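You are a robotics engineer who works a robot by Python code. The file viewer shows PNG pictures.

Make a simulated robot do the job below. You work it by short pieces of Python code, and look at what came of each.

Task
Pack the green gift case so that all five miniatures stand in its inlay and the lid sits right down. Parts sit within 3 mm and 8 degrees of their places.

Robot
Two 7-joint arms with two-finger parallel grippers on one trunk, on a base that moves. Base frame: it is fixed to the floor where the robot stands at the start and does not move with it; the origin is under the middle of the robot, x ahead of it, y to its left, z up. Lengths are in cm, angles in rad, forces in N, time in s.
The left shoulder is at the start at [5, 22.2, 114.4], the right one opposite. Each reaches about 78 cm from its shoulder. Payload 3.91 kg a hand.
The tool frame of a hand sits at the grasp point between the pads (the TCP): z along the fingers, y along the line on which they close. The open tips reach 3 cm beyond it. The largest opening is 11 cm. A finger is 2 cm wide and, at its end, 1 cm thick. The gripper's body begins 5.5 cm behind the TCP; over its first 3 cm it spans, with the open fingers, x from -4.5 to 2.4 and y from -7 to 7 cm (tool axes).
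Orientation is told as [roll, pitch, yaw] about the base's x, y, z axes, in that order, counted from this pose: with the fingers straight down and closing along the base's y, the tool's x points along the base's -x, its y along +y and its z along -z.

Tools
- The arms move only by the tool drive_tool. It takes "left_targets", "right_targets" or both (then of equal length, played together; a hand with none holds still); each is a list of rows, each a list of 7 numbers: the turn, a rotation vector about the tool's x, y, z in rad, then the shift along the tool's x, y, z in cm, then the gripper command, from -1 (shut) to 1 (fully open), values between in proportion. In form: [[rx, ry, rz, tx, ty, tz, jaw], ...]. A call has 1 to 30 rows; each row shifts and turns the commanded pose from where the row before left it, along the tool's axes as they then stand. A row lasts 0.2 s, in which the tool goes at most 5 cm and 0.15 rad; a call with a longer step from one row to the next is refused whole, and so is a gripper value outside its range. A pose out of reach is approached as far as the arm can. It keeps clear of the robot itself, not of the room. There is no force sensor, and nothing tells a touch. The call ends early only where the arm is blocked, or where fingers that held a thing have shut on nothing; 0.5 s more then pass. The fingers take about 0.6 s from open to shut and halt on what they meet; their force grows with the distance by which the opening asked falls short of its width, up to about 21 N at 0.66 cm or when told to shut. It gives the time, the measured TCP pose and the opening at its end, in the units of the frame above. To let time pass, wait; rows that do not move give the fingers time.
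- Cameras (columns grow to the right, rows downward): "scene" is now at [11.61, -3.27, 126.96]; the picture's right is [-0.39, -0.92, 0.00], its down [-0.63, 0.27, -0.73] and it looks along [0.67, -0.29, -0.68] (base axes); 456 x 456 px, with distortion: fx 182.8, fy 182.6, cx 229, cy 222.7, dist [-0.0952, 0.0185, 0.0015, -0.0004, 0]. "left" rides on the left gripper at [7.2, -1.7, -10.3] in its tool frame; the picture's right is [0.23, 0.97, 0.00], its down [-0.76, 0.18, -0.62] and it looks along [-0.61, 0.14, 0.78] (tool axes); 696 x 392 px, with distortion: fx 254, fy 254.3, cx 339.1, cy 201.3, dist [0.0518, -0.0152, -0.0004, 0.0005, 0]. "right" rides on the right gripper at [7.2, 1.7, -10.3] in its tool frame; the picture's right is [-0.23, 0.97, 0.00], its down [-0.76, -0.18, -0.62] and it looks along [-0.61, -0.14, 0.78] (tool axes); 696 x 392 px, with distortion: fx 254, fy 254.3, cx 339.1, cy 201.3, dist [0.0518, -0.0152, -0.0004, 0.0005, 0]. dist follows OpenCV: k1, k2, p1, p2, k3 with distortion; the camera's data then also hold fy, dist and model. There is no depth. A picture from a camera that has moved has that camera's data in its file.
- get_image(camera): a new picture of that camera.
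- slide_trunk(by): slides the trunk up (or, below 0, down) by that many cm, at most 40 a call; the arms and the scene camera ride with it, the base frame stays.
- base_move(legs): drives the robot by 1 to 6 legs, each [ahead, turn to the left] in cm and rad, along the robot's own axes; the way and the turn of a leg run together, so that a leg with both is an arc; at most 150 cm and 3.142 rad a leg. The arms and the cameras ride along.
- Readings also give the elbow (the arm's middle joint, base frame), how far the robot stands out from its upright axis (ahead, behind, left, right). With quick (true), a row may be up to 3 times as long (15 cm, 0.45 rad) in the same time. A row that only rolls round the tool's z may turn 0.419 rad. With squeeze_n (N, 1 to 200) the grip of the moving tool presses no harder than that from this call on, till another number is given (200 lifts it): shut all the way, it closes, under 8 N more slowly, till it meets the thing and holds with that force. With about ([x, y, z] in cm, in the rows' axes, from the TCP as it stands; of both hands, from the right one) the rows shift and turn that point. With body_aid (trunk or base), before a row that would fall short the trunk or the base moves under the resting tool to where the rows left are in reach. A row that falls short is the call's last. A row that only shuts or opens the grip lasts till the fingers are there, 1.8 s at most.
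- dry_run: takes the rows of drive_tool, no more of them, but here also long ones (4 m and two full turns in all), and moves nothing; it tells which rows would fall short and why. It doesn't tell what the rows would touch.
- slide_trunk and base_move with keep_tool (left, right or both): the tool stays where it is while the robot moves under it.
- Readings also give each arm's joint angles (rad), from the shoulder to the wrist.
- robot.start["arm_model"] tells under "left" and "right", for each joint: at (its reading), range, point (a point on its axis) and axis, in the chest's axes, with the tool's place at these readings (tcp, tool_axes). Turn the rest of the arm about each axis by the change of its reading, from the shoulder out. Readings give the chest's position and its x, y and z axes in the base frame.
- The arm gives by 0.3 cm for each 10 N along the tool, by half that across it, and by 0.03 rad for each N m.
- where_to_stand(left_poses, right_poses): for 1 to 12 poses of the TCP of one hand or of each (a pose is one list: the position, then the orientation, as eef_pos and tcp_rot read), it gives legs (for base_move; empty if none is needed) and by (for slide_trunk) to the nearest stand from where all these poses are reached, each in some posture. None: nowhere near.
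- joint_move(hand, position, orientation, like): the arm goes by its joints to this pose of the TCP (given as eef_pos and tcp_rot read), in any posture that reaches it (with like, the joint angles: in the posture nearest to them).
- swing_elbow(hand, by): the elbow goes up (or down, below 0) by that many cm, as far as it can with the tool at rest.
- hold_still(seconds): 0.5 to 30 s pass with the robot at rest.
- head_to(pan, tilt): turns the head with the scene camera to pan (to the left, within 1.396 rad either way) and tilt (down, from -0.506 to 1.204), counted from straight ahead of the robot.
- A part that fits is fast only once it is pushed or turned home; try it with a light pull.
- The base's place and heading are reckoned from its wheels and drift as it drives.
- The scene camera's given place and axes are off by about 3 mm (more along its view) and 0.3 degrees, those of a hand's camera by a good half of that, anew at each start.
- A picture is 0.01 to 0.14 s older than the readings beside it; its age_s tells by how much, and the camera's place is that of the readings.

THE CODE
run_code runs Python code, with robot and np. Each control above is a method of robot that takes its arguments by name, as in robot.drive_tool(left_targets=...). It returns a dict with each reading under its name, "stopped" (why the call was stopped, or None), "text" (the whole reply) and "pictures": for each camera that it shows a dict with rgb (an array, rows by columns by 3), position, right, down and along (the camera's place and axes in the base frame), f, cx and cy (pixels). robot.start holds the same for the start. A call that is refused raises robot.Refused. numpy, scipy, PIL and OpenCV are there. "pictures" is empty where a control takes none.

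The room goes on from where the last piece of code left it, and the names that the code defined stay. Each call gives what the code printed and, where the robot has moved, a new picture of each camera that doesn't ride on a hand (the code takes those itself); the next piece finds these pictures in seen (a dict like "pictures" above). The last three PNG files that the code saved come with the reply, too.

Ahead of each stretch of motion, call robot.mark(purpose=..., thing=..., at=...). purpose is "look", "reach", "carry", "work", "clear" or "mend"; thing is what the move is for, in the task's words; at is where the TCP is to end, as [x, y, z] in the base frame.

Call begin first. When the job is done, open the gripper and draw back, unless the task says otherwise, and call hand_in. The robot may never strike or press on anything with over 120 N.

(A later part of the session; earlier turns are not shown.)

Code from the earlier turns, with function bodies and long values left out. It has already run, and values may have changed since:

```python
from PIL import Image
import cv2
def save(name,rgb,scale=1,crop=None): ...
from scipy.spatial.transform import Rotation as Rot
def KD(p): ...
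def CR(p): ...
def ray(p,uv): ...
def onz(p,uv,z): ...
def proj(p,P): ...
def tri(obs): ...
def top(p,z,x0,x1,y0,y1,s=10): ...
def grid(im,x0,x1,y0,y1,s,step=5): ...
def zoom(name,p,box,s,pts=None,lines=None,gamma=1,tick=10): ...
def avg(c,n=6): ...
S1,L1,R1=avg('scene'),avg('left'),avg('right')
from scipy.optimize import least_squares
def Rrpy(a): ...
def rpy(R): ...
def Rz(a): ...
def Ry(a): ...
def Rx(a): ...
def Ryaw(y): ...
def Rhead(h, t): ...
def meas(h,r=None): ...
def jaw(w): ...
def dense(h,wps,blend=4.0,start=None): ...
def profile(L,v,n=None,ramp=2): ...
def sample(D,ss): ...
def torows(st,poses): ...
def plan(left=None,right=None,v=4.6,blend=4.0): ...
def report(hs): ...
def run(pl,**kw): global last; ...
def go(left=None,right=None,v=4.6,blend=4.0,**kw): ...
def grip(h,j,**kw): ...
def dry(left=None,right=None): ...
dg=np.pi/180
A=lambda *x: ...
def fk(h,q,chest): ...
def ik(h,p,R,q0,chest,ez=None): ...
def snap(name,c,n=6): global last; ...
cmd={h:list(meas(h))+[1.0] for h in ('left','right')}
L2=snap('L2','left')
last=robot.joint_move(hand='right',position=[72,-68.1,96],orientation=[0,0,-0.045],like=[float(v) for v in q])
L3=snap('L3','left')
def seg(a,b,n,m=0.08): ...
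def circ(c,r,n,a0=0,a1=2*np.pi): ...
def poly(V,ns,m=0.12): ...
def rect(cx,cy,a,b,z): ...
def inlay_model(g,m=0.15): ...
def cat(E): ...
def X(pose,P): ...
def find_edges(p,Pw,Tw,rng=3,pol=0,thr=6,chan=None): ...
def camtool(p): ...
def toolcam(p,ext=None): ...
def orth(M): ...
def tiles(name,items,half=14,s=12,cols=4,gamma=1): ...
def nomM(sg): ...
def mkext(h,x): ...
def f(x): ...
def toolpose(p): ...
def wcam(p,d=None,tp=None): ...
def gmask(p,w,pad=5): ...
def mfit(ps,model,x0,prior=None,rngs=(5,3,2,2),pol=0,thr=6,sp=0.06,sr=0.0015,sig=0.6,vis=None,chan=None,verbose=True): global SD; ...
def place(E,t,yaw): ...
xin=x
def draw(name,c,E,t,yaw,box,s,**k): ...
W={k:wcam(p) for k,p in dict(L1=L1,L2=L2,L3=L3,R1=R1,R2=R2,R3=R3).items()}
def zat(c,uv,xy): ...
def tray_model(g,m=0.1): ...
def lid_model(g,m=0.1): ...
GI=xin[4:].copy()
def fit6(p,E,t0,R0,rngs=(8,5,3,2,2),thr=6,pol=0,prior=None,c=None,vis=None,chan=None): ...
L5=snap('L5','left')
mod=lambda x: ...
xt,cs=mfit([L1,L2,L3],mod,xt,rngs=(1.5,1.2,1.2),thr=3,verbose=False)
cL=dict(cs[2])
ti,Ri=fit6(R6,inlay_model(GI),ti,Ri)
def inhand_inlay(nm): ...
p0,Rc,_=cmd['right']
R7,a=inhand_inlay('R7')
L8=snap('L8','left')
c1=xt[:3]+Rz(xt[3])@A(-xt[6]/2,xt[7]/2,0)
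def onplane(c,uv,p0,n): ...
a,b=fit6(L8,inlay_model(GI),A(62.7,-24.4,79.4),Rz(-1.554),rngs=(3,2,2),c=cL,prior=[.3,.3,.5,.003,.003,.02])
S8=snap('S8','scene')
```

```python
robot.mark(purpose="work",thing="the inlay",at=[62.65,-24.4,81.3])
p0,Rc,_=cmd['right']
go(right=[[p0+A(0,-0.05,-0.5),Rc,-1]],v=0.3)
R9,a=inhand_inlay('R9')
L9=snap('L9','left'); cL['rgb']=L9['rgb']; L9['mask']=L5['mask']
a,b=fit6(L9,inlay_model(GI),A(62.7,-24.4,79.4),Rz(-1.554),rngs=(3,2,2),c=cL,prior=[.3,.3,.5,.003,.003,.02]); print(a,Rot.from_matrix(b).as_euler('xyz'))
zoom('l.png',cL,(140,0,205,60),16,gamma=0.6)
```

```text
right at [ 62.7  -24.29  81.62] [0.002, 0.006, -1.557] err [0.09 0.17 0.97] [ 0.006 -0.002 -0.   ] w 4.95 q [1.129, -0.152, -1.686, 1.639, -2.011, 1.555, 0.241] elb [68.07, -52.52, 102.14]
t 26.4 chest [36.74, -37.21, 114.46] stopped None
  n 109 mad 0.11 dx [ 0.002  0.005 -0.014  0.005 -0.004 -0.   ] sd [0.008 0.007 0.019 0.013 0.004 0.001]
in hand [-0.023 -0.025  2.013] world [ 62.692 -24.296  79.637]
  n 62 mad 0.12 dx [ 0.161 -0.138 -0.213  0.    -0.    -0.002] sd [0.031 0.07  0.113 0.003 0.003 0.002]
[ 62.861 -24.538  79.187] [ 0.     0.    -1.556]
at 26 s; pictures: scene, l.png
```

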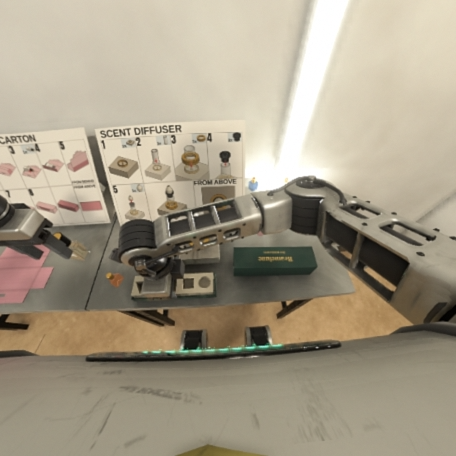

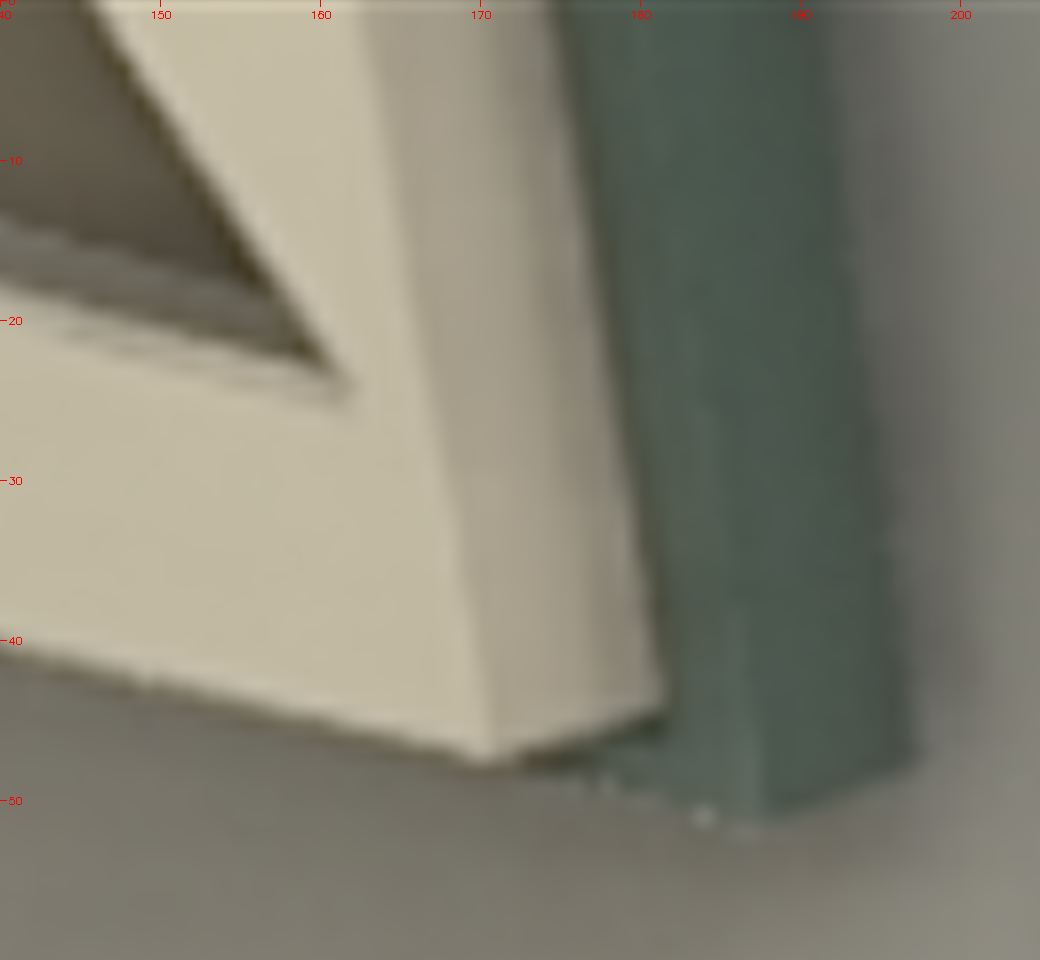

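```python
robot.mark(purpose="clear",thing="the inlay",at=[62.65,-24.4,90])
p0,Rc,_=cmd['right']
p1=A(62.65,-24.4,81.65)
pl=[[p1,Rc,-1],[p1,Rc,jaw(6.3)]]
st=cmd['right']; cmd['right']=pl[-1]; pl+=plan(right=[[A(62.65,-24.4,90),Rc,jaw(6.3)]])['right']; cmd['right']=st
run({'right':pl})
R10=snap('R10','right'); R10['mask']=gmask(R10,6.3)
mod=lambda x:place(inlay_model(GI),x[:3],x[3])
xi,cs_=mfit([R10],mod,A(62.7,-24.35,79.58,-1.555)); print(xi,SD)
save('r0.png',R10['rgb'],2)
wr=[[A(66,-45,95),Rhead(80*dg,12*dg),jaw(6)],[A(86,-63,96),Rhead(10*dg,35*dg),jaw(5)]]
wl=[[A(64.45,-7.73,87),Ryaw(99*dg),jaw(5)]]
dry(right=wr); dry(left=wl)
```

```text
right at [ 62.78 -24.39  89.88] [0.004, -0.002, -1.558] err [ 0.13  0.01 -0.12] [-0.002 -0.004 -0.001] w 6.34 q [1.244, -0.171, -1.522, 1.73, -1.876, 1.724, 0.291] elb [69.4, -52.21, 105.06]
t 28.2 chest [36.84, -37.21, 114.45] stopped None
   R10 218 mad 0.10 [ 0. -0.  0.  0. -0. -0.]
[ 62.656 -24.297  79.769  -1.551] [0.062 0.062 0.064 0.002]
every row is in reach
every row is in reach
at 28 s; pictures: scene, r0.png
```

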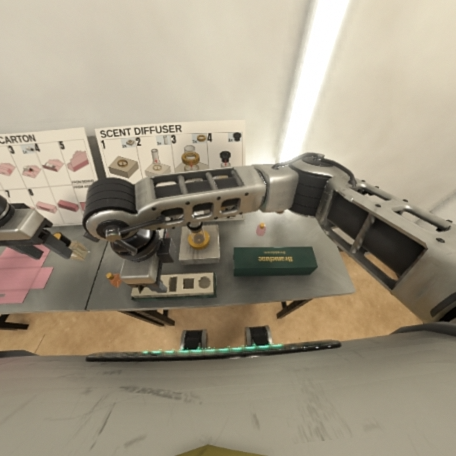

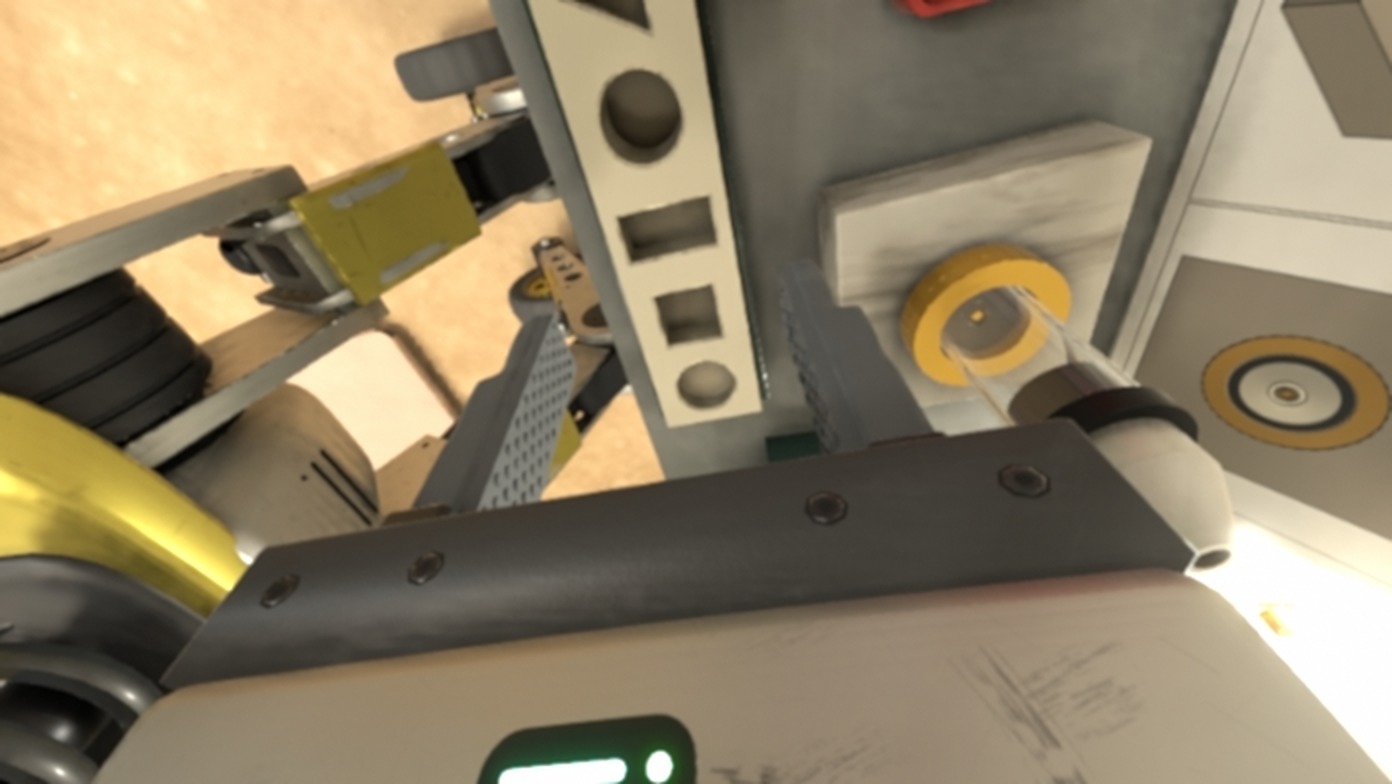

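```python
robot.mark(purpose="reach",thing="the orange miniature (left hand) and the purple miniature (right hand)",at=[64.45,-7.73,80.85])
go(left=wl,right=wr,blend=14)
def sn(nm,h):
    p=snap(nm,h); p['mask']=gmask(p,last[h+'_gripper_width']); return p
R11=sn('R11','right'); L11=sn('L11','left'); S11=snap('S11','scene')
zoom('r.png',R11,(0,0,696,300),2,gamma=2,tick=20); zoom('l.png',L11,(0,0,696,300),2,tick=20)
```

```text
left at [64.46 -7.61 87.18] [-0.005, -0.002, 1.726] err [0.01 0.12 0.18] [ 0.003 -0.005 -0.002] w 5.0 q [1.276, 1.442, -1.632, 2.393, -1.864, 1.361, -0.438] elb [46.88, 14.21, 112.7]
right at [ 85.91 -63.07  96.05] [-0.004, 0.607, -2.966] err [-0.09 -0.07  0.05] [0.003 0.004 0.003] w 5.14 q [1.035, 1.126, -1.04, 2.053, -2.143, 1.236, 0.728] elb [54.84, -85.5, 108.09]
t 31.8 chest [36.76, -37.16, 114.44] stopped None
at 32 s; pictures: scene, r.png, l.png
```

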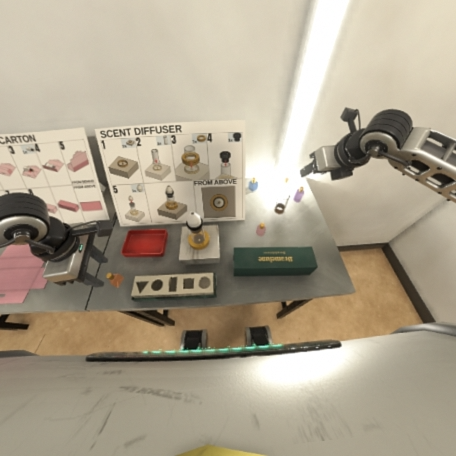

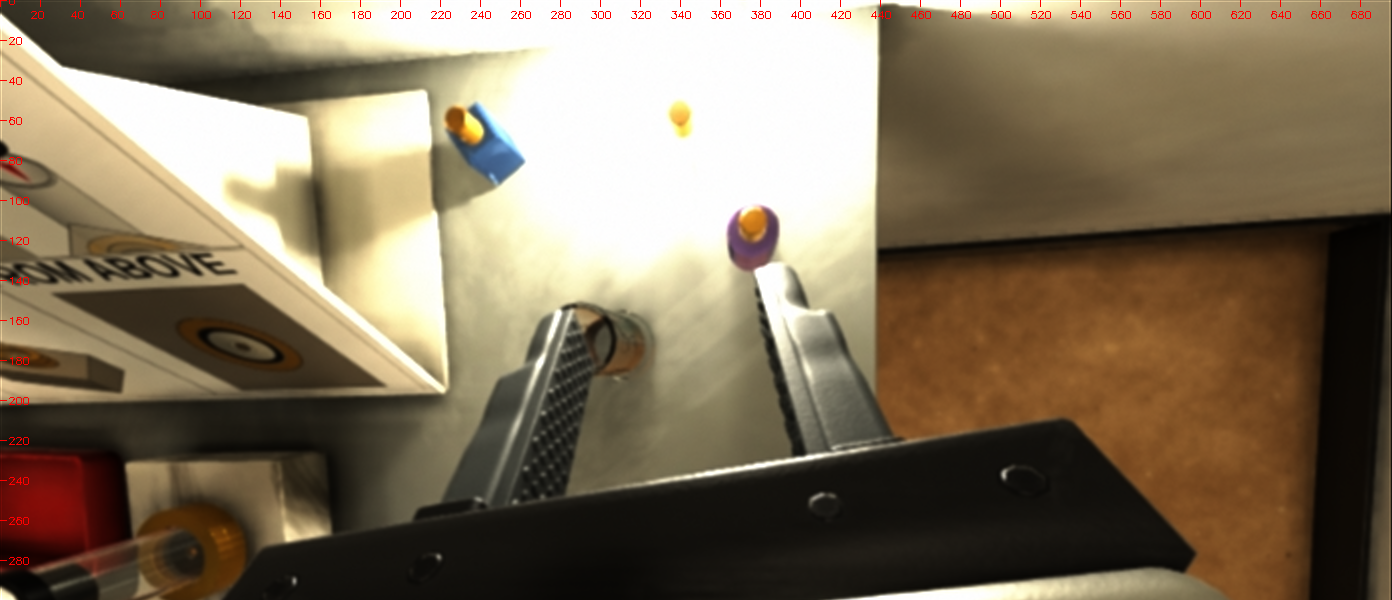

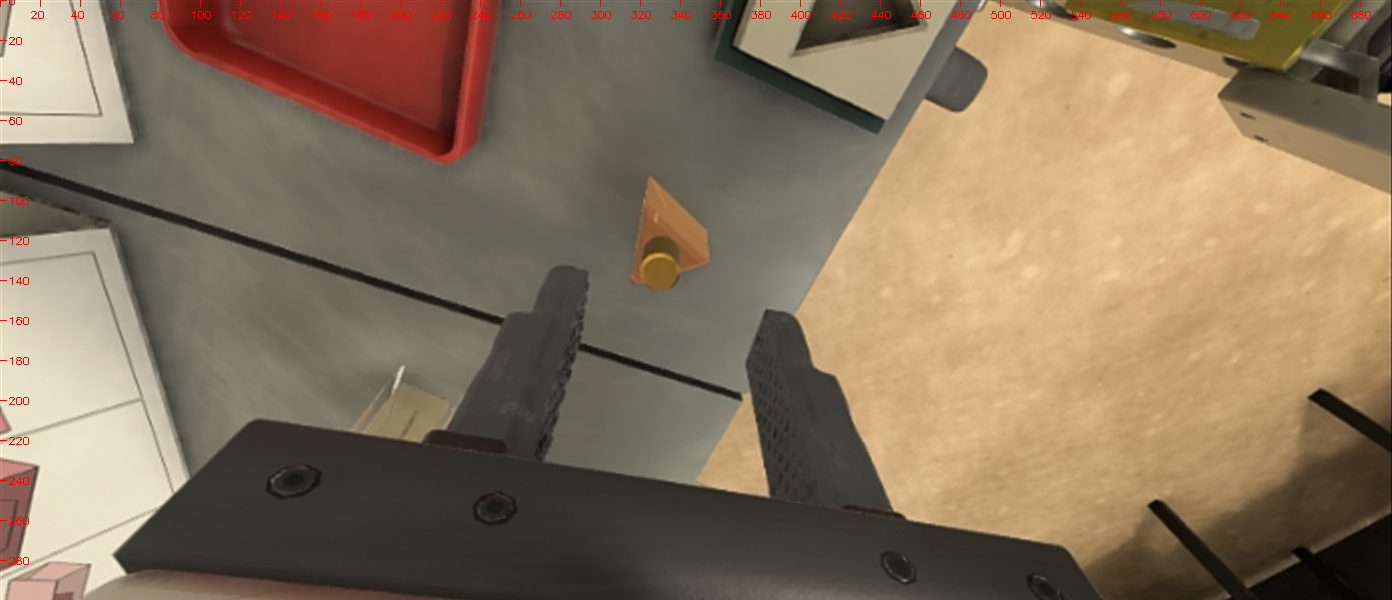

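```python
def ngon(kind,g):
    if kind=='tri': return np.array([(g[0]*np.cos(a),g[0]*np.sin(a)) for a in (0,2*np.pi/3,4*np.pi/3)])
    if kind=='box': return np.array([(-g[0]/2,-g[1]/2),(g[0]/2,-g[1]/2),(g[0]/2,g[1]/2),(-g[0]/2,g[1]/2)])
    if kind=='round': a=np.arange(36)*np.pi/18; return g[0]*np.stack([np.cos(a),np.sin(a)],1)
def prism_sel(V,z0,z1,cl,top_all=False):
    """silhouette samples as (i,j,t,za,zb) index form for camera at cl (local)"""
    n=len(V); fr=[]
    for i in range(n):
        e=V[(i+1)%n]-V[i]; fr.append(A(e[1],-e[0])@(cl[:2]-V[i])>0)
    S=[]; ts=np.linspace(.12,.88,9) if n<10 else [.5]
    for i in range(n):
        j=(i+1)%n
        if fr[i] and not top_all: S+=[(i,j,t,0,0) for t in ts]
        if not fr[i]: S+=[(i,j,t,1,1) for t in ts]
        if fr[i]!=fr[i-1]: S+=[(i,i,t,0,1) for t in np.linspace(.15,.85,8 if not top_all else 4)]
    return np.array(S)
def prism_pts(V,z0,z1,S):
    a=np.c_[V[S[:,0].astype(int)],z0+(z1-z0)*S[:,3]]; b=np.c_[V[S[:,1].astype(int)],z0+(z1-z0)*S[:,4]]
    return a+(b-a)*S[:,2:3],(b-a)/np.linalg.norm(b-a,axis=1)[:,None]
# x = [x,y,z(bottom),yaw,tiltx,tilty, g0,g1,hbody,rcap,htotal]
def mR(x): return Rot.from_rotvec([x[4],x[5],0]).as_matrix()@Rz(x[3])
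def mini_lines(kind,x):
    V=ngon(kind,x[6:8]);C=ngon('round',[x[9]]);L=[]
    for U,z in ((V,0),(V,x[8]),(C,x[8]),(C,x[10])): L.append(np.c_[np.vstack([U,U[:1]]),np.full(len(U)+1,z)])
    if len(V)<10: L+=[np.array([[*v,0],[*v,x[8]]]) for v in V]
    return [l@mR(x).T+x[:3] for l in L]
def fit_mini(cams,kind,x0,sd,rngs=(5,3,2,2),thr=3,sp=0.06,body=True,zmin=None,chan=None):
    x0=np.array(x0,float); sd=np.maximum(np.array(sd,float),1e-5); n=len(x0); m=len(cams); x=np.r_[x0,np.zeros(3*m)]
    def sh(c,d): q=dict(c); q['position']=c['position']+d; return q
    def pts(x,S):
        a=prism_pts(ngon(kind,x[6:8]),0,x[8],S[0]); b=prism_pts(ngon('round',[x[9]]),x[8],x[10],S[1]); R=mR(x)
        return np.vstack([a[0],b[0]])@R.T+x[:3],np.vstack([a[1],b[1]])@R.T
    for rng in rngs:
        obs=[]
        for i,c in enumerate(cams):
            c=sh(c,x[n+3*i:n+3*i+3]); cl=mR(x).T@(c['position']-x[:3])
            S=(prism_sel(ngon(kind,x[6:8]),0,x[8],cl),prism_sel(ngon('round',[x[9]]),x[8],x[10],cl,True))
            P,T_=pts(x,S); q,nn,ok=find_edges(c,P,T_,rng,0,thr,chan)
            L=mini_lines(kind,x); hull=cv2.convexHull(proj(c,np.vstack(L[2:4])).astype(np.float32))
            for k,u in enumerate(proj(c,P[:len(S[0])])):
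                if not body or cv2.pointPolygonTest(hull,(float(u[0]),float(u[1])),True)>-2.5: ok[k]=False
            if zmin is not None: ok&=P[:,2]>zmin
            obs.append((S,q,nn,ok))
        def res(x): return [((proj(sh(c,x[n+3*i:n+3*i+3]),pts(x,obs[i][0])[0])-obs[i][1])*obs[i][2]).sum(1)[obs[i][3]] for i,c in enumerate(cams)]
        def f(x):
            r=np.concatenate(res(x));k=rng/4
            return np.r_[np.sign(r)*k*np.sqrt(np.log1p((r/k)**2))/0.5,(x[:n]-x0)/sd,x[n:]/sp]
        s=least_squares(f,x,x_scale='jac'); x=s.x
    print('  ',[(len(r),round(float(np.median(np.abs(r))),2)) for r in res(x)],'\n   x',x[:n],'\n   sd',np.sqrt(np.diag(np.linalg.pinv(s.jac.T@s.jac)))[:n],'cam',x[n:])
    cs=[sh(c,x[n+3*i:n+3*i+3]) for i,c in enumerate(cams)]
    for c,o in zip(cs,obs): c['found']=o[1][o[3]]
    return x[:n],cs
def show_mini(name,cams,kind,x,size=600,gamma=1,extra=[],margin=12):
    ims=[]
    for c in cams:
        L=[proj(c,l) for l in mini_lines(kind,x)]; U=np.vstack(L); ce=(U.min(0)+U.max(0))/2; hf=int((U.max(0)-U.min(0)).max()/2+margin)
        u,v=int(ce[0]),int(ce[1]); col=[]
        for ll in (None,L+[proj(c,e) for e in extra]):
            zoom('/tmp/z.bmp',c,(u-hf,v-hf,u+hf,v+hf),size/(2*hf),lines=ll,gamma=gamma); col.append(cv2.resize(np.array(Image.open('/tmp/z.bmp')),(size,size)))
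        ims.append(col)
    save(name,np.hstack(ims[0]) if len(ims)==1 else np.hstack([np.vstack(c) for c in ims]))
xo,cs_=fit_mini([wcam(L11),wcam(L3),wcam(L2),wcam(L1)],'tri',[64.89,-7.66,75.87,189*dg,0,0,1.76,0,3.4,0.65,4.95],[1,1,.2,.3,0,0,.2,0,.3,.1,.3],rngs=(3,2,2,1.5))
show_mini('l.png',cs_[:3],'tri',xo,450); print(xo[3]/dg)
```

```text
[(60, 0.22), (58, 0.18), (57, 0.13), (56, 0.19)] 
   x [64.929 -7.655 75.938  3.292 -0.    -0.     1.812 -0.     3.342  0.666
  4.995] 
   sd [0.031 0.042 0.075 0.007 0.    0.    0.009 0.    0.051 0.01  0.039] cam [ 0.051 -0.068 -0.106  0.06   0.007  0.022 -0.127  0.016  0.017  0.016
  0.045  0.06 ]
188.63299598613725
at 32 s; pictures: l.png
```

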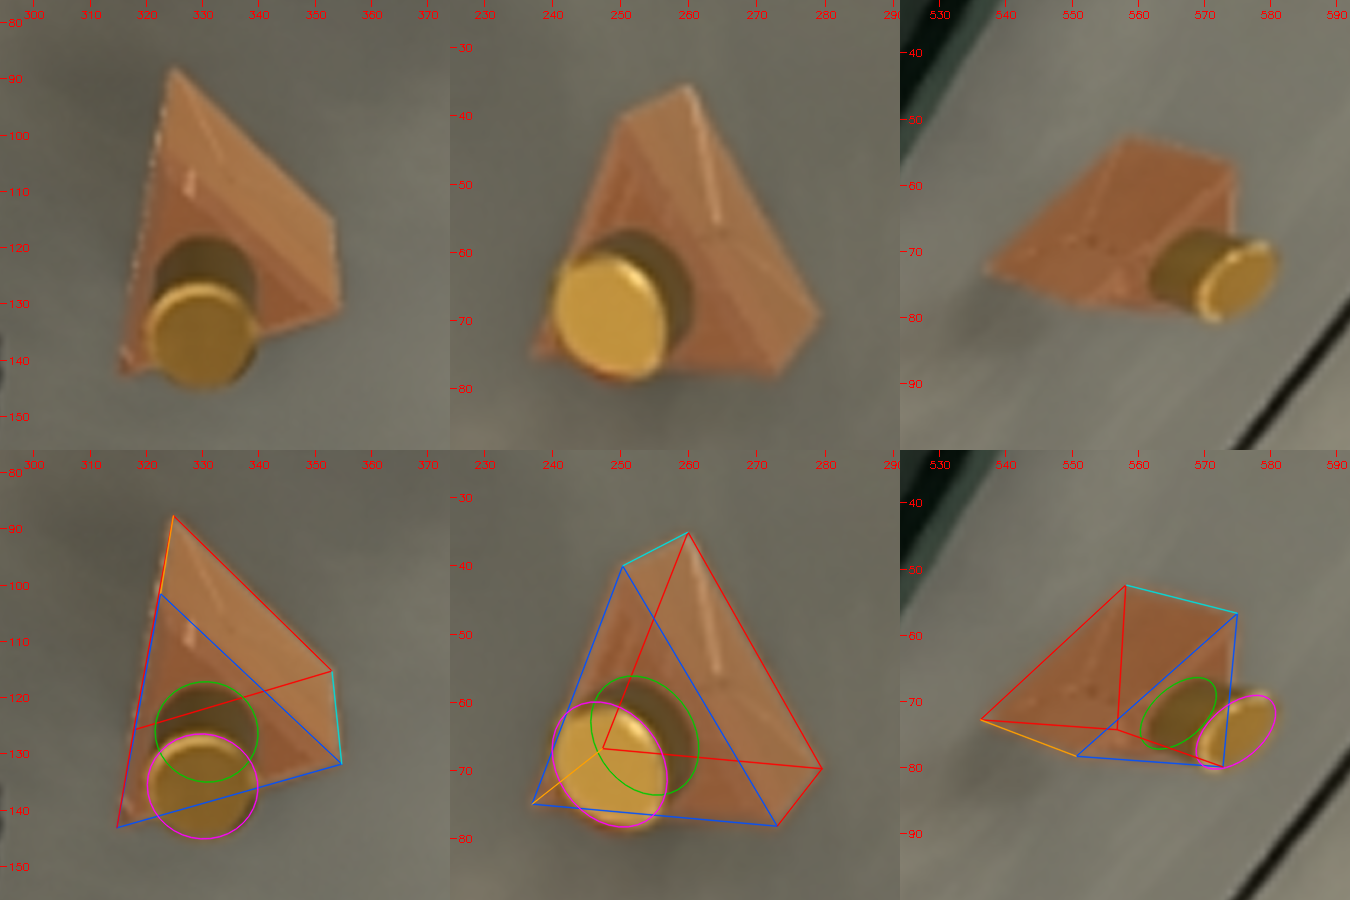

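```python
gp=A(64.48,-7.74,80.8); Rg=Ryaw(98.6*dg)
robot.mark(purpose="reach",thing="the orange miniature",at=list(gp))
go(left=[[gp,Rg,jaw(4.4)]],v=3)
grip('left',-1)
assert 2.3<last['left_gripper_width']<2.9
robot.mark(purpose="carry",thing="the orange miniature",at=[62.09,-16.37,83.1])
go(left=[[gp+A(0,0,6),Rg,-1],[A(62.09,-16.37,86.8),Ryaw(91*dg),-1],[A(62.09,-16.37,85.2),Ryaw(91*dg),-1]],v=3,blend=3)
L12=sn('L12','left')
INL=[A(62.68,-24.32,79.65),-1.553]
def fit_inlay(p,extra_mask=None,sd=(.3,.3,.1,.002,.002,.02),rngs=(6,4,2.5,2)):
    c=wcam(p)
    if extra_mask is not None: c['mask']=c['mask']&extra_mask
    a,b=fit6(p,inlay_model(GI),INL[0],Rz(INL[1]),rngs=rngs,c=c,prior=sd,thr=4)
    return a,b,c
def mini_mask(c,items,pad=4):
    m=np.zeros((392,696),np.uint8)
    for kind,x in items:
        L=mini_lines(kind,x)
        if ((np.vstack(L)-c['position'])@c['along']).min()<2: continue
        for part in (L[:2],L[2:4]): cv2.fillConvexPoly(m,cv2.convexHull(np.clip(proj(c,np.vstack(part)),-2000,2000).astype(np.int32)),1)
    return cv2.dilate(m,np.ones((2*pad+1,)*2,np.uint8))==0
def carried(x,g,p):
    t,R=toolpose(p); D=R@g[1].T; y=x.copy(); y[:3]=t+D@(x[:3]-g[0]); Rm=D@mR(x)
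    y[3]=np.arctan2(Rm[1,0],Rm[0,0]); y[4]=-Rm[1,2]; y[5]=Rm[0,2]; return y
HS=[.3,.3,.1,.2,.03,.03,0,0,0,0,0]
xo[6],xo[8],xo[10]=1.8,3.4,5.0
x1,cs_=fit_mini([wcam(L12)],'tri',carried(xo,(gp,Rg),L12),HS,sp=1e-4)
a,b,c=fit_inlay(L12,mini_mask(cs_[0],[('tri',x1)]))
pk=a+b@A(-2*GI[2],0,0); print('pocket',pk,'mini',x1[:3],'delta',pk-x1[:3],'dyaw',(np.arctan2(b[1,0],b[0,0])-np.pi/2-x1[3]+np.pi)%(2*np.pi)-np.pi)
def show_both(name,c,kind,x,a,b,box=(200,0,480,260),s=4.5,gamma=1):
    zoom(name,c,box,s,gamma=gamma,lines=[proj(c,l) for l in mini_lines(kind,x)]+[proj(c,e[0]@b.T+a) for e in inlay_model(GI,0) if (((e[0]@b.T+a)-c['position'])@c['along']).min()>1])
show_both('l.png',c,'tri',x1,a,b); zoom('l2.png',c,(250,100,420,240),7)
```

```text
left at [64.4  -7.81 80.77] [-0.004, -0.003, 1.725] err [-0.08 -0.07 -0.03] [ 0.004 -0.003  0.004] w 4.56 q [1.131, 1.365, -1.716, 2.29, -2.046, 1.213, -0.403] elb [48.66, 13.84, 111.11]
t 33.2 chest [36.75, -37.16, 114.44] stopped None
left at [64.4  -7.81 80.76] [-0.004, -0.003, 1.725] err [-0.08 -0.07 -0.04] [ 0.004 -0.003  0.004] w 2.66 q [1.129, 1.365, -1.716, 2.29, -2.046, 1.213, -0.403] elb [48.66, 13.84, 111.11]
t 33.7 chest [36.75, -37.16, 114.44] stopped None
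left at [ 62.01 -16.37  85.21] [-0.002, -0.001, 1.592] err [-0.08  0.    0.01] [ 0.001 -0.002  0.004] w 2.66 q [1.213, 1.127, -1.691, 2.482, -2.019, 1.429, -0.162] elb [55.01, 11.24, 109.24]
t 35.7 chest [36.75, -37.16, 114.44] stopped None
   [(36, 0.26)] 
   x [ 62.558 -16.65   80.248  -3.036   0.027   0.005   1.8    -0.      3.4
   0.666   5.   ] 
   sd [0.037 0.041 0.087 0.017 0.009 0.009 0.    0.    0.    0.    0.   ] cam [-0.  0.  0.]
  n 74 mad 0.10 dx [-0.069  0.026 -0.034  0.001  0.    -0.001] sd [0.012 0.006 0.016 0.002 0.002 0.003]
pocket [ 62.48  -16.337  79.622] mini [ 62.558 -16.65   80.248] delta [-0.078  0.313 -0.626] dyaw -0.08956127736048014
at 36 s; pictures: scene, l.png, l2.png
```

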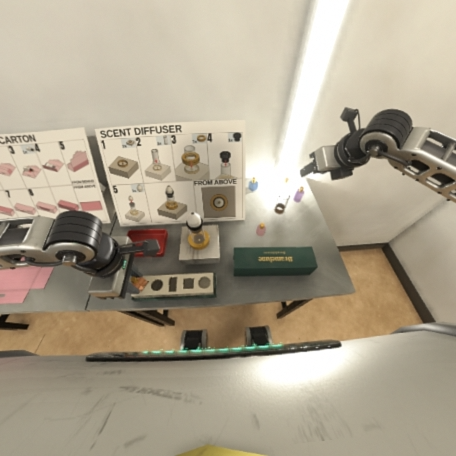

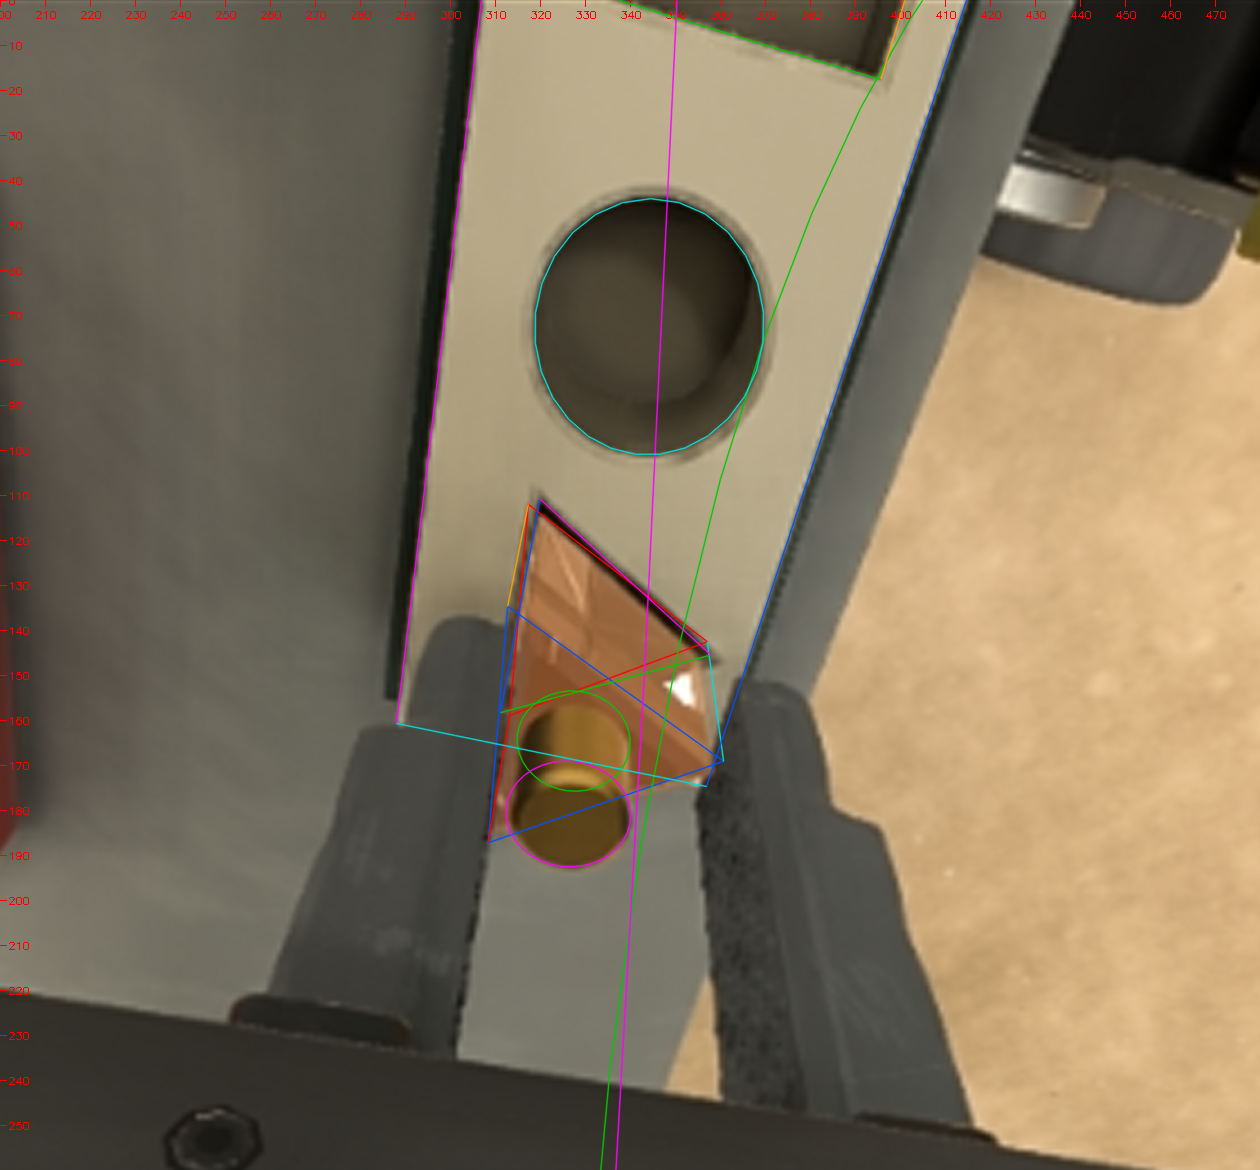

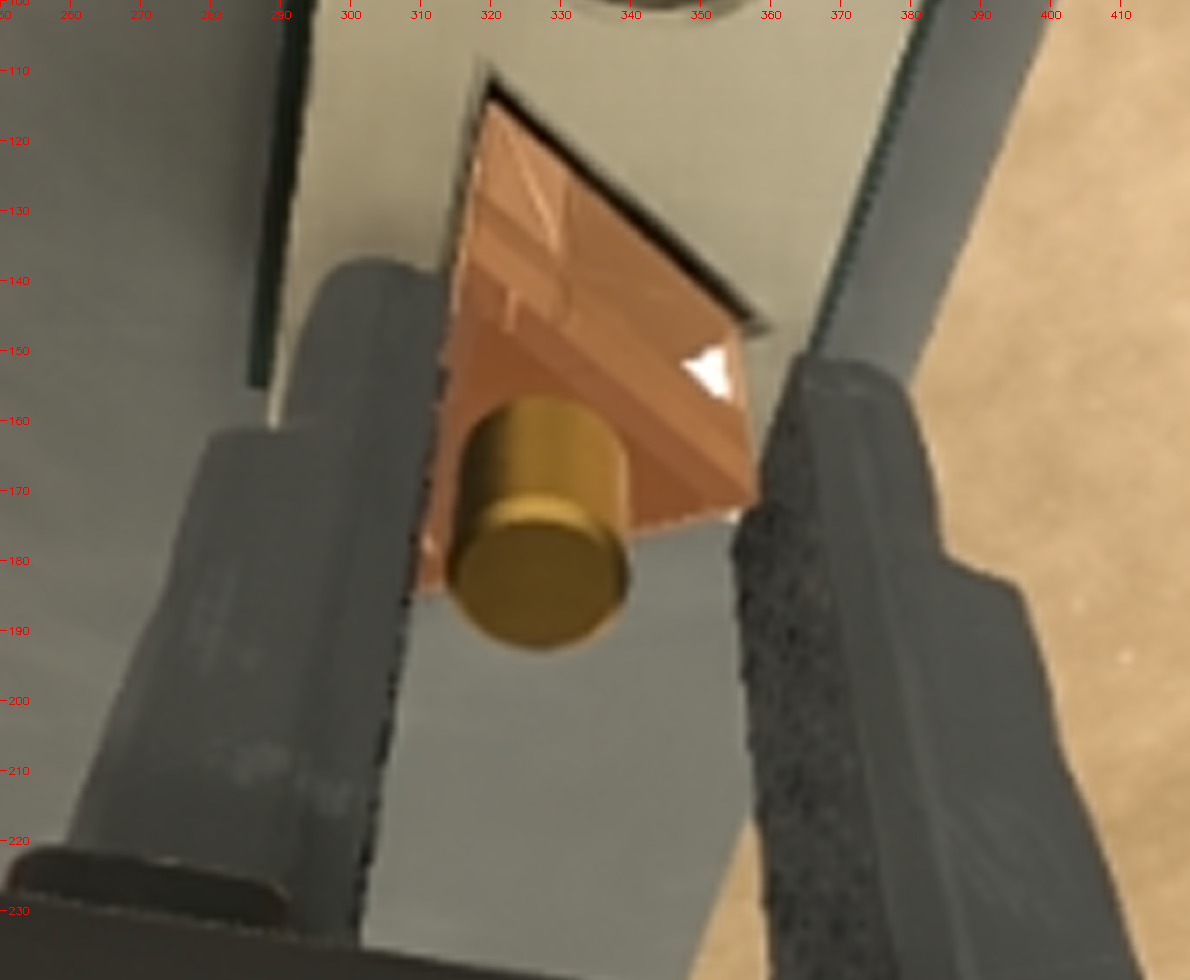

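```python
def fit_pts(c,x0,P,uv,sd):
    sd=np.maximum(np.array(sd[:6],float),1e-5)
    def mk(d): y=x0.copy(); y[:6]+=d; return y
    f=lambda d:np.r_[(proj(c,np.array(P)@mR(mk(d)).T+mk(d)[:3])-uv).ravel()/0.5,d/sd]
    s=least_squares(f,np.zeros(6),x_scale='jac'); print('   pts',s.x,s.fun[:-6]*0.5); return mk(s.x)
V=ngon('tri',[1.77]); xc=carried(xo,(gp,Rg),L12); print(xc)
x1=fit_pts(c,xc,[(*V[1],0),(*V[0],0),(*V[0],3.4),(*V[2],3.4),(0,0,5.0)],np.array([(319.8,114.2),(355.6,146.3),(358.3,171.8),(309,185.2),(326.6,182)]),HS)
def delta(x,i,dy=None):
    pk=a+b@A(i*GI[2],0,0); d=pk-x[:3]
    e=None if dy is None else (np.arctan2(b[1,0],b[0,0])+dy-x[3]+np.pi)%(2*np.pi)-np.pi
    print('pocket',pk,'mini',x[:6],'delta',d,'dyaw',e); return d,e
delta(x1,-2,-np.pi/2)
x2,cs_=fit_mini([wcam(L12)],'tri',x1,HS,sp=1e-4,rngs=(1.5,1.2),chan=[1,-1,0],thr=1.5); delta(x2,-2,-np.pi/2)
show_mini('l.png',cs_,'tri',x2)
```

```text
[ 62.495 -16.358  80.378  -3.12    0.001  -0.001   1.8    -0.      3.4
   0.666   5.   ]
   pts [ 0.011 -0.085 -0.338  0.014  0.034  0.007] [ 0.05  -0.2    0.29  -0.458  1.017  0.114 -1.425  1.112  0.057 -0.278]
pocket [ 62.48  -16.337  79.622] mini [ 62.506 -16.443  80.041  -3.107   0.035   0.005] delta [-0.025  0.106 -0.418] dyaw -0.018615108684723936
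   [(32, 0.11)] 
   x [ 62.532 -16.434  80.051  -3.119   0.033  -0.003   1.8    -0.      3.4
   0.666   5.   ] 
   sd [0.023 0.036 0.091 0.015 0.009 0.006 0.    0.    0.    0.    0.   ] cam [-0. -0. -0.]
pocket [ 62.48  -16.337  79.622] mini [ 62.532 -16.434  80.051  -3.119   0.033  -0.003] delta [-0.052  0.097 -0.429] dyaw -0.006357306580610622
at 36 s; pictures: l.png
```

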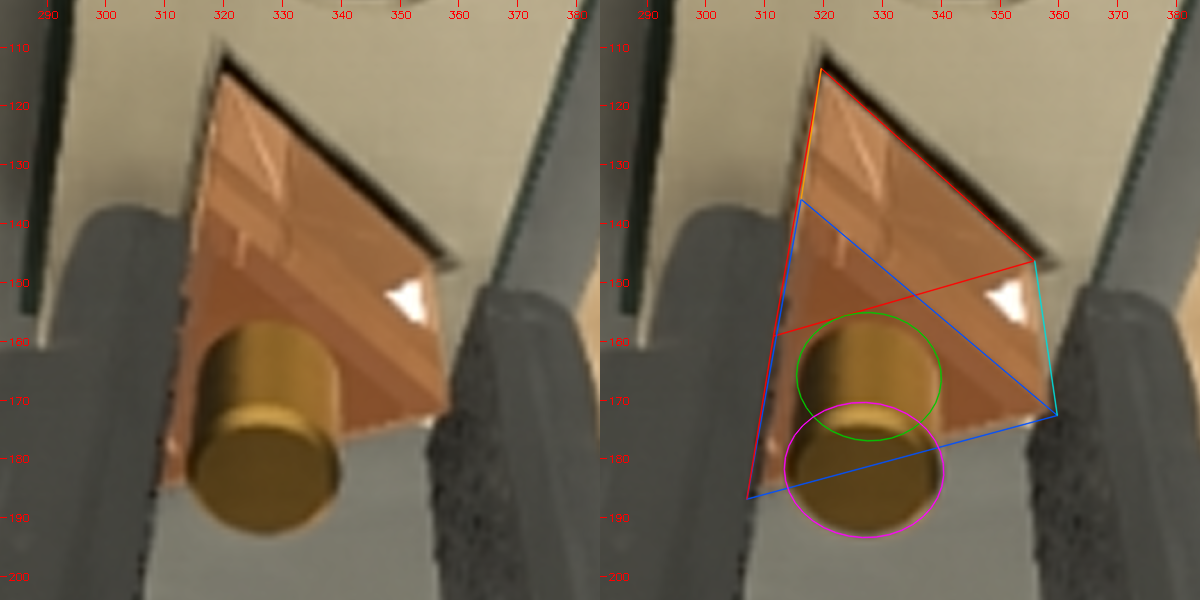

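```python
uv=np.array([(319.8,114.2),(355.6,146.3),(358.3,171.8),(309,185.2),(326.6,182)])
for tl in (1e-4,0.03):
    def mk(d): y=xc.copy(); y[2]=80.34; y[[0,1,3,4,5,6,8,10]]+=d; return y
    def f(d):
        y=mk(d);V=ngon('tri',[y[6]]);P=np.array([(*V[1],0),(*V[0],0),(*V[0],y[8]),(*V[2],y[8]),(0,0,y[10])])
        return np.r_[((proj(c,P@mR(y).T+y[:3])-uv)*A(1,1,1,.3,1)[:,None]).ravel()/.5,d/A(.5,.5,.01,tl,.003,.1,.2,.2)]
    s=least_squares(f,np.zeros(8),x_scale='jac'); y=mk(s.x); print(y,s.fun[:10]*.5); delta(y,-2,-np.pi/2)
```

```text
[ 62.541 -16.584  80.34   -3.119   0.001  -0.002   1.731  -0.      3.134
   0.666   4.696] [ 0.159  0.005 -0.063 -0.304  0.158  0.133 -0.431 -0.008 -0.115  0.158]
pocket [ 62.48  -16.337  79.622] mini [ 62.541 -16.584  80.34   -3.119   0.001  -0.002] delta [-0.061  0.247 -0.718] dyaw -0.0060405202687032755
[ 62.548 -16.573  80.34   -3.12    0.023  -0.001   1.727  -0.      3.218
   0.666   4.827] [ 0.077  0.028 -0.286 -0.172  0.319  0.033 -0.475  0.068 -0.01   0.096]
pocket [ 62.48  -16.337  79.622] mini [ 62.548 -16.573  80.34   -3.12    0.023  -0.001] delta [-0.068  0.236 -0.718] dyaw -0.005336235649972654
at 36 s; pictures: none, as the robot has not moved
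```

```python
tc=toolcam(L12)
print(proj(tc,[(.974,1.35,2.92),(-.974,1.35,2.92),(.974,-1.35,2.92)]))
for yy in (1.3,1.35,1.4): print(yy,onplane(tc,(358.3,171.8),A(0,yy,0),A(0,1,0)),onplane(tc,(355.6,146.3),A(0,yy,0),A(0,1,0)))
L12b=sn('L12b','left'); S12=snap('S12','scene'); R12=sn('R12','right')
zoom('l.png',L12b,(295,100,385,200),11,gamma=0.7)
zoom('s.png',S12,(105,255,175,315),15)
save('r.png',R12['rgb'],2)
```

```text
[[362.883 150.243]
 [353.905 178.421]
 [315.837 140.228]]
1.3 [0.019 1.3   2.109] [0.045 1.3   5.219]
1.35 [-0.11   1.35   2.329] [-0.083  1.35   5.495]
1.4 [-0.239  1.4    2.549] [-0.212  1.4    5.771]
at 36 s; pictures: l.png, s.png, r.png
```

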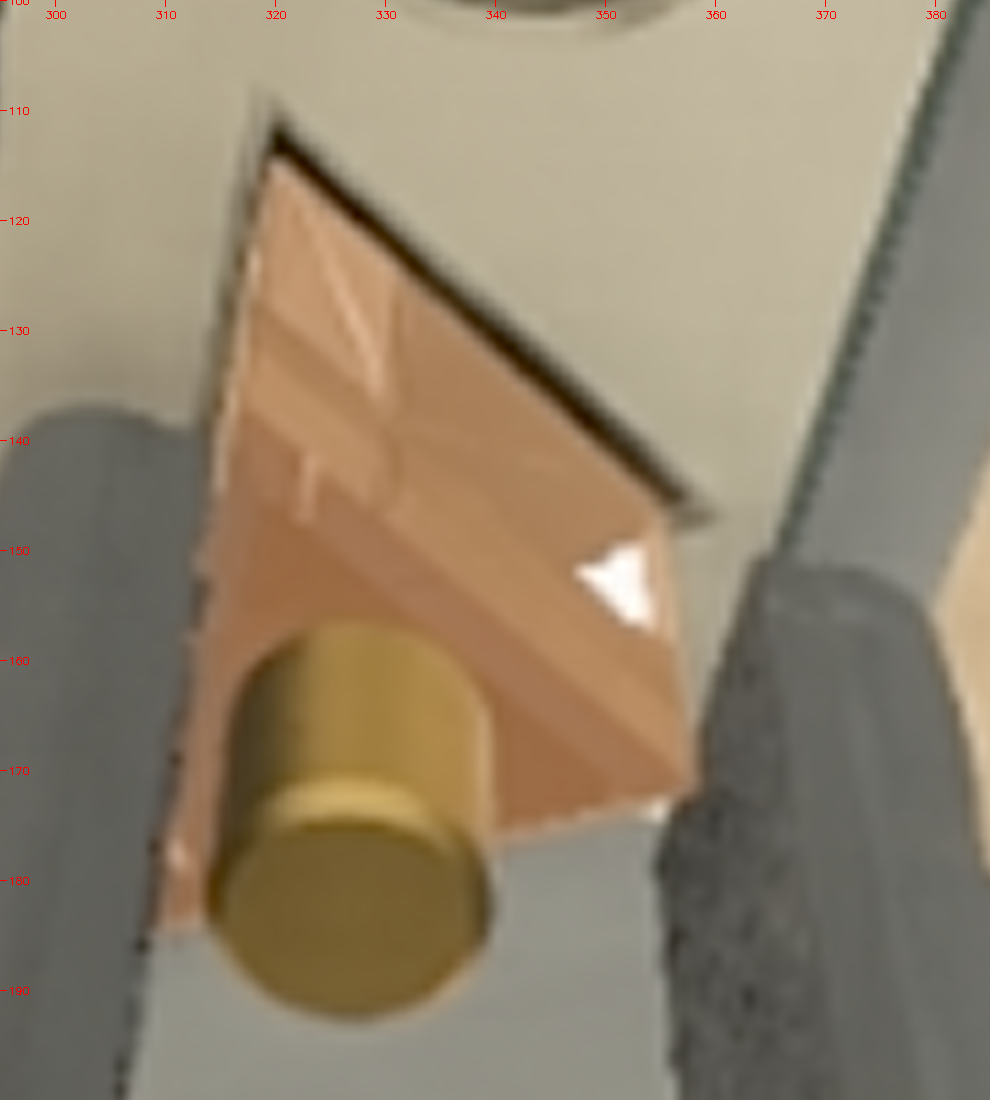

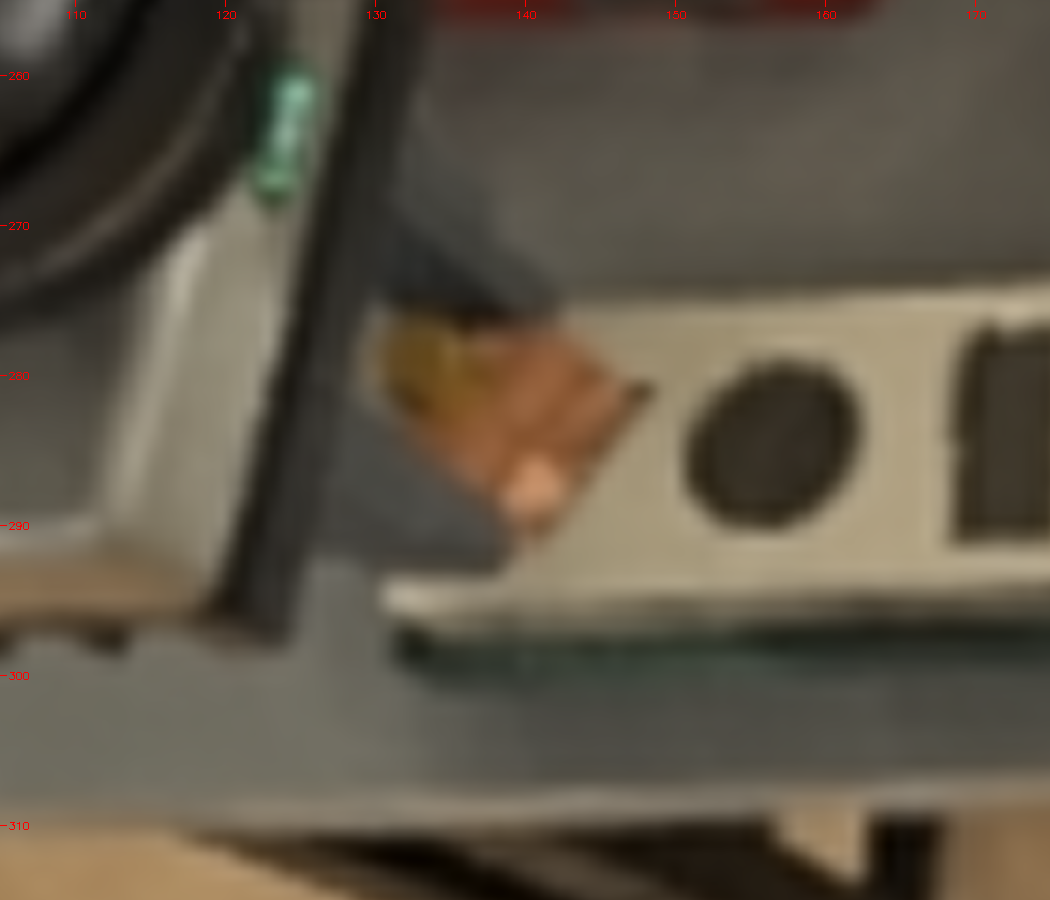

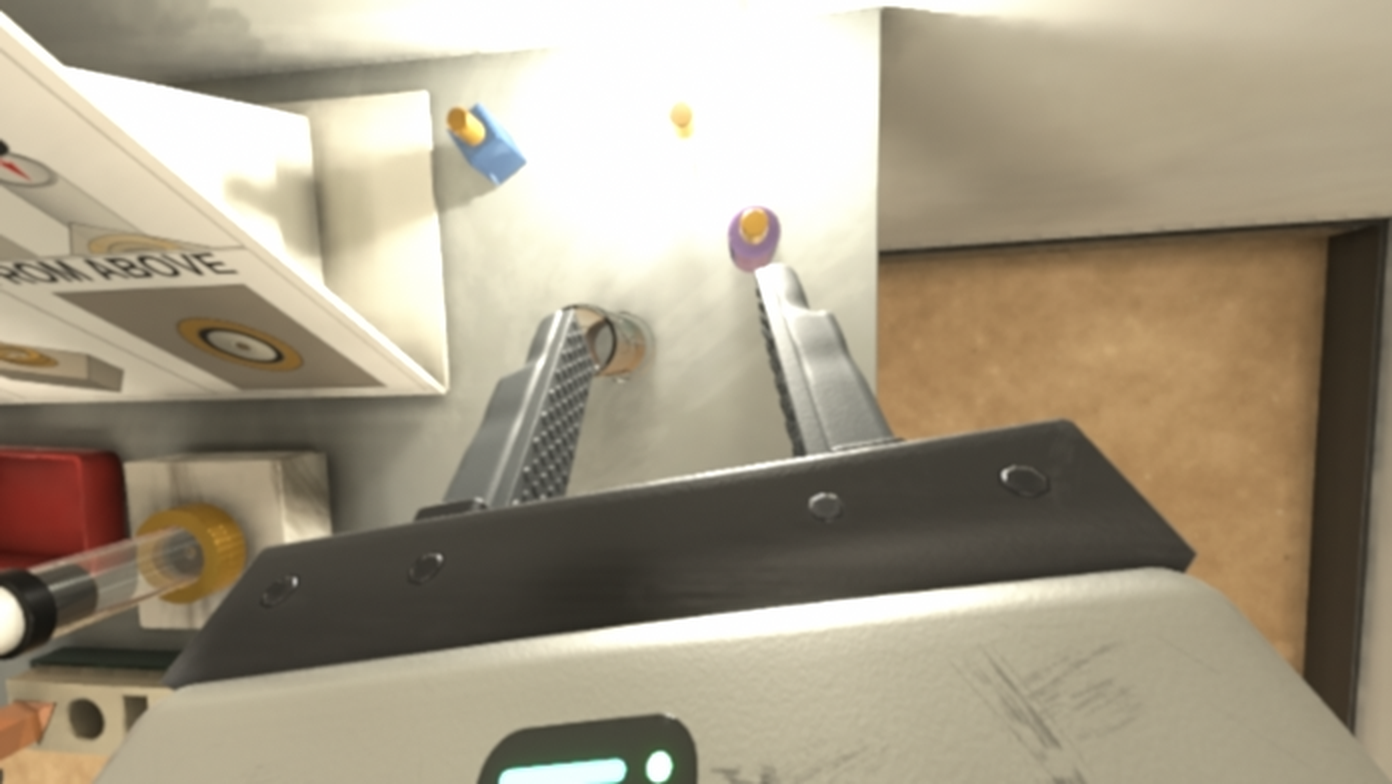

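```python
cr=wcam(R12); cr.pop('mask')
m=np.zeros((392,696),bool); m[335:385,30:70]=True; cr['mask']=m
a2,b2=fit6(R12,inlay_model(GI),a,b,rngs=(5,3,2),c=cr,prior=(.4,.4,.1,1e-4,1e-4,1e-4),thr=4)
cr['position']=cr['position']-(a2-a)
ylo=xc.copy(); ylo[:3]=(62.48,-16.32,79.8); yhi=y
zoom('r.png',cr,(0,325,80,392),14)
zoom('r2.png',cr,(0,325,80,392),14,lines=[proj(cr,mini_lines('tri',ylo)[0]),proj(cr,mini_lines('tri',yhi)[0])]+[proj(cr,e[0]@b.T+a) for e in inlay_model(GI,0)])
```

```text
n 67 mad 0.20 dx [-0.022 -0.08  -0.057 -0.    -0.    -0.   ] sd [0.068 0.126 0.084 0.    0.    0.   ]
at 36 s; pictures: r.png, r2.png
```

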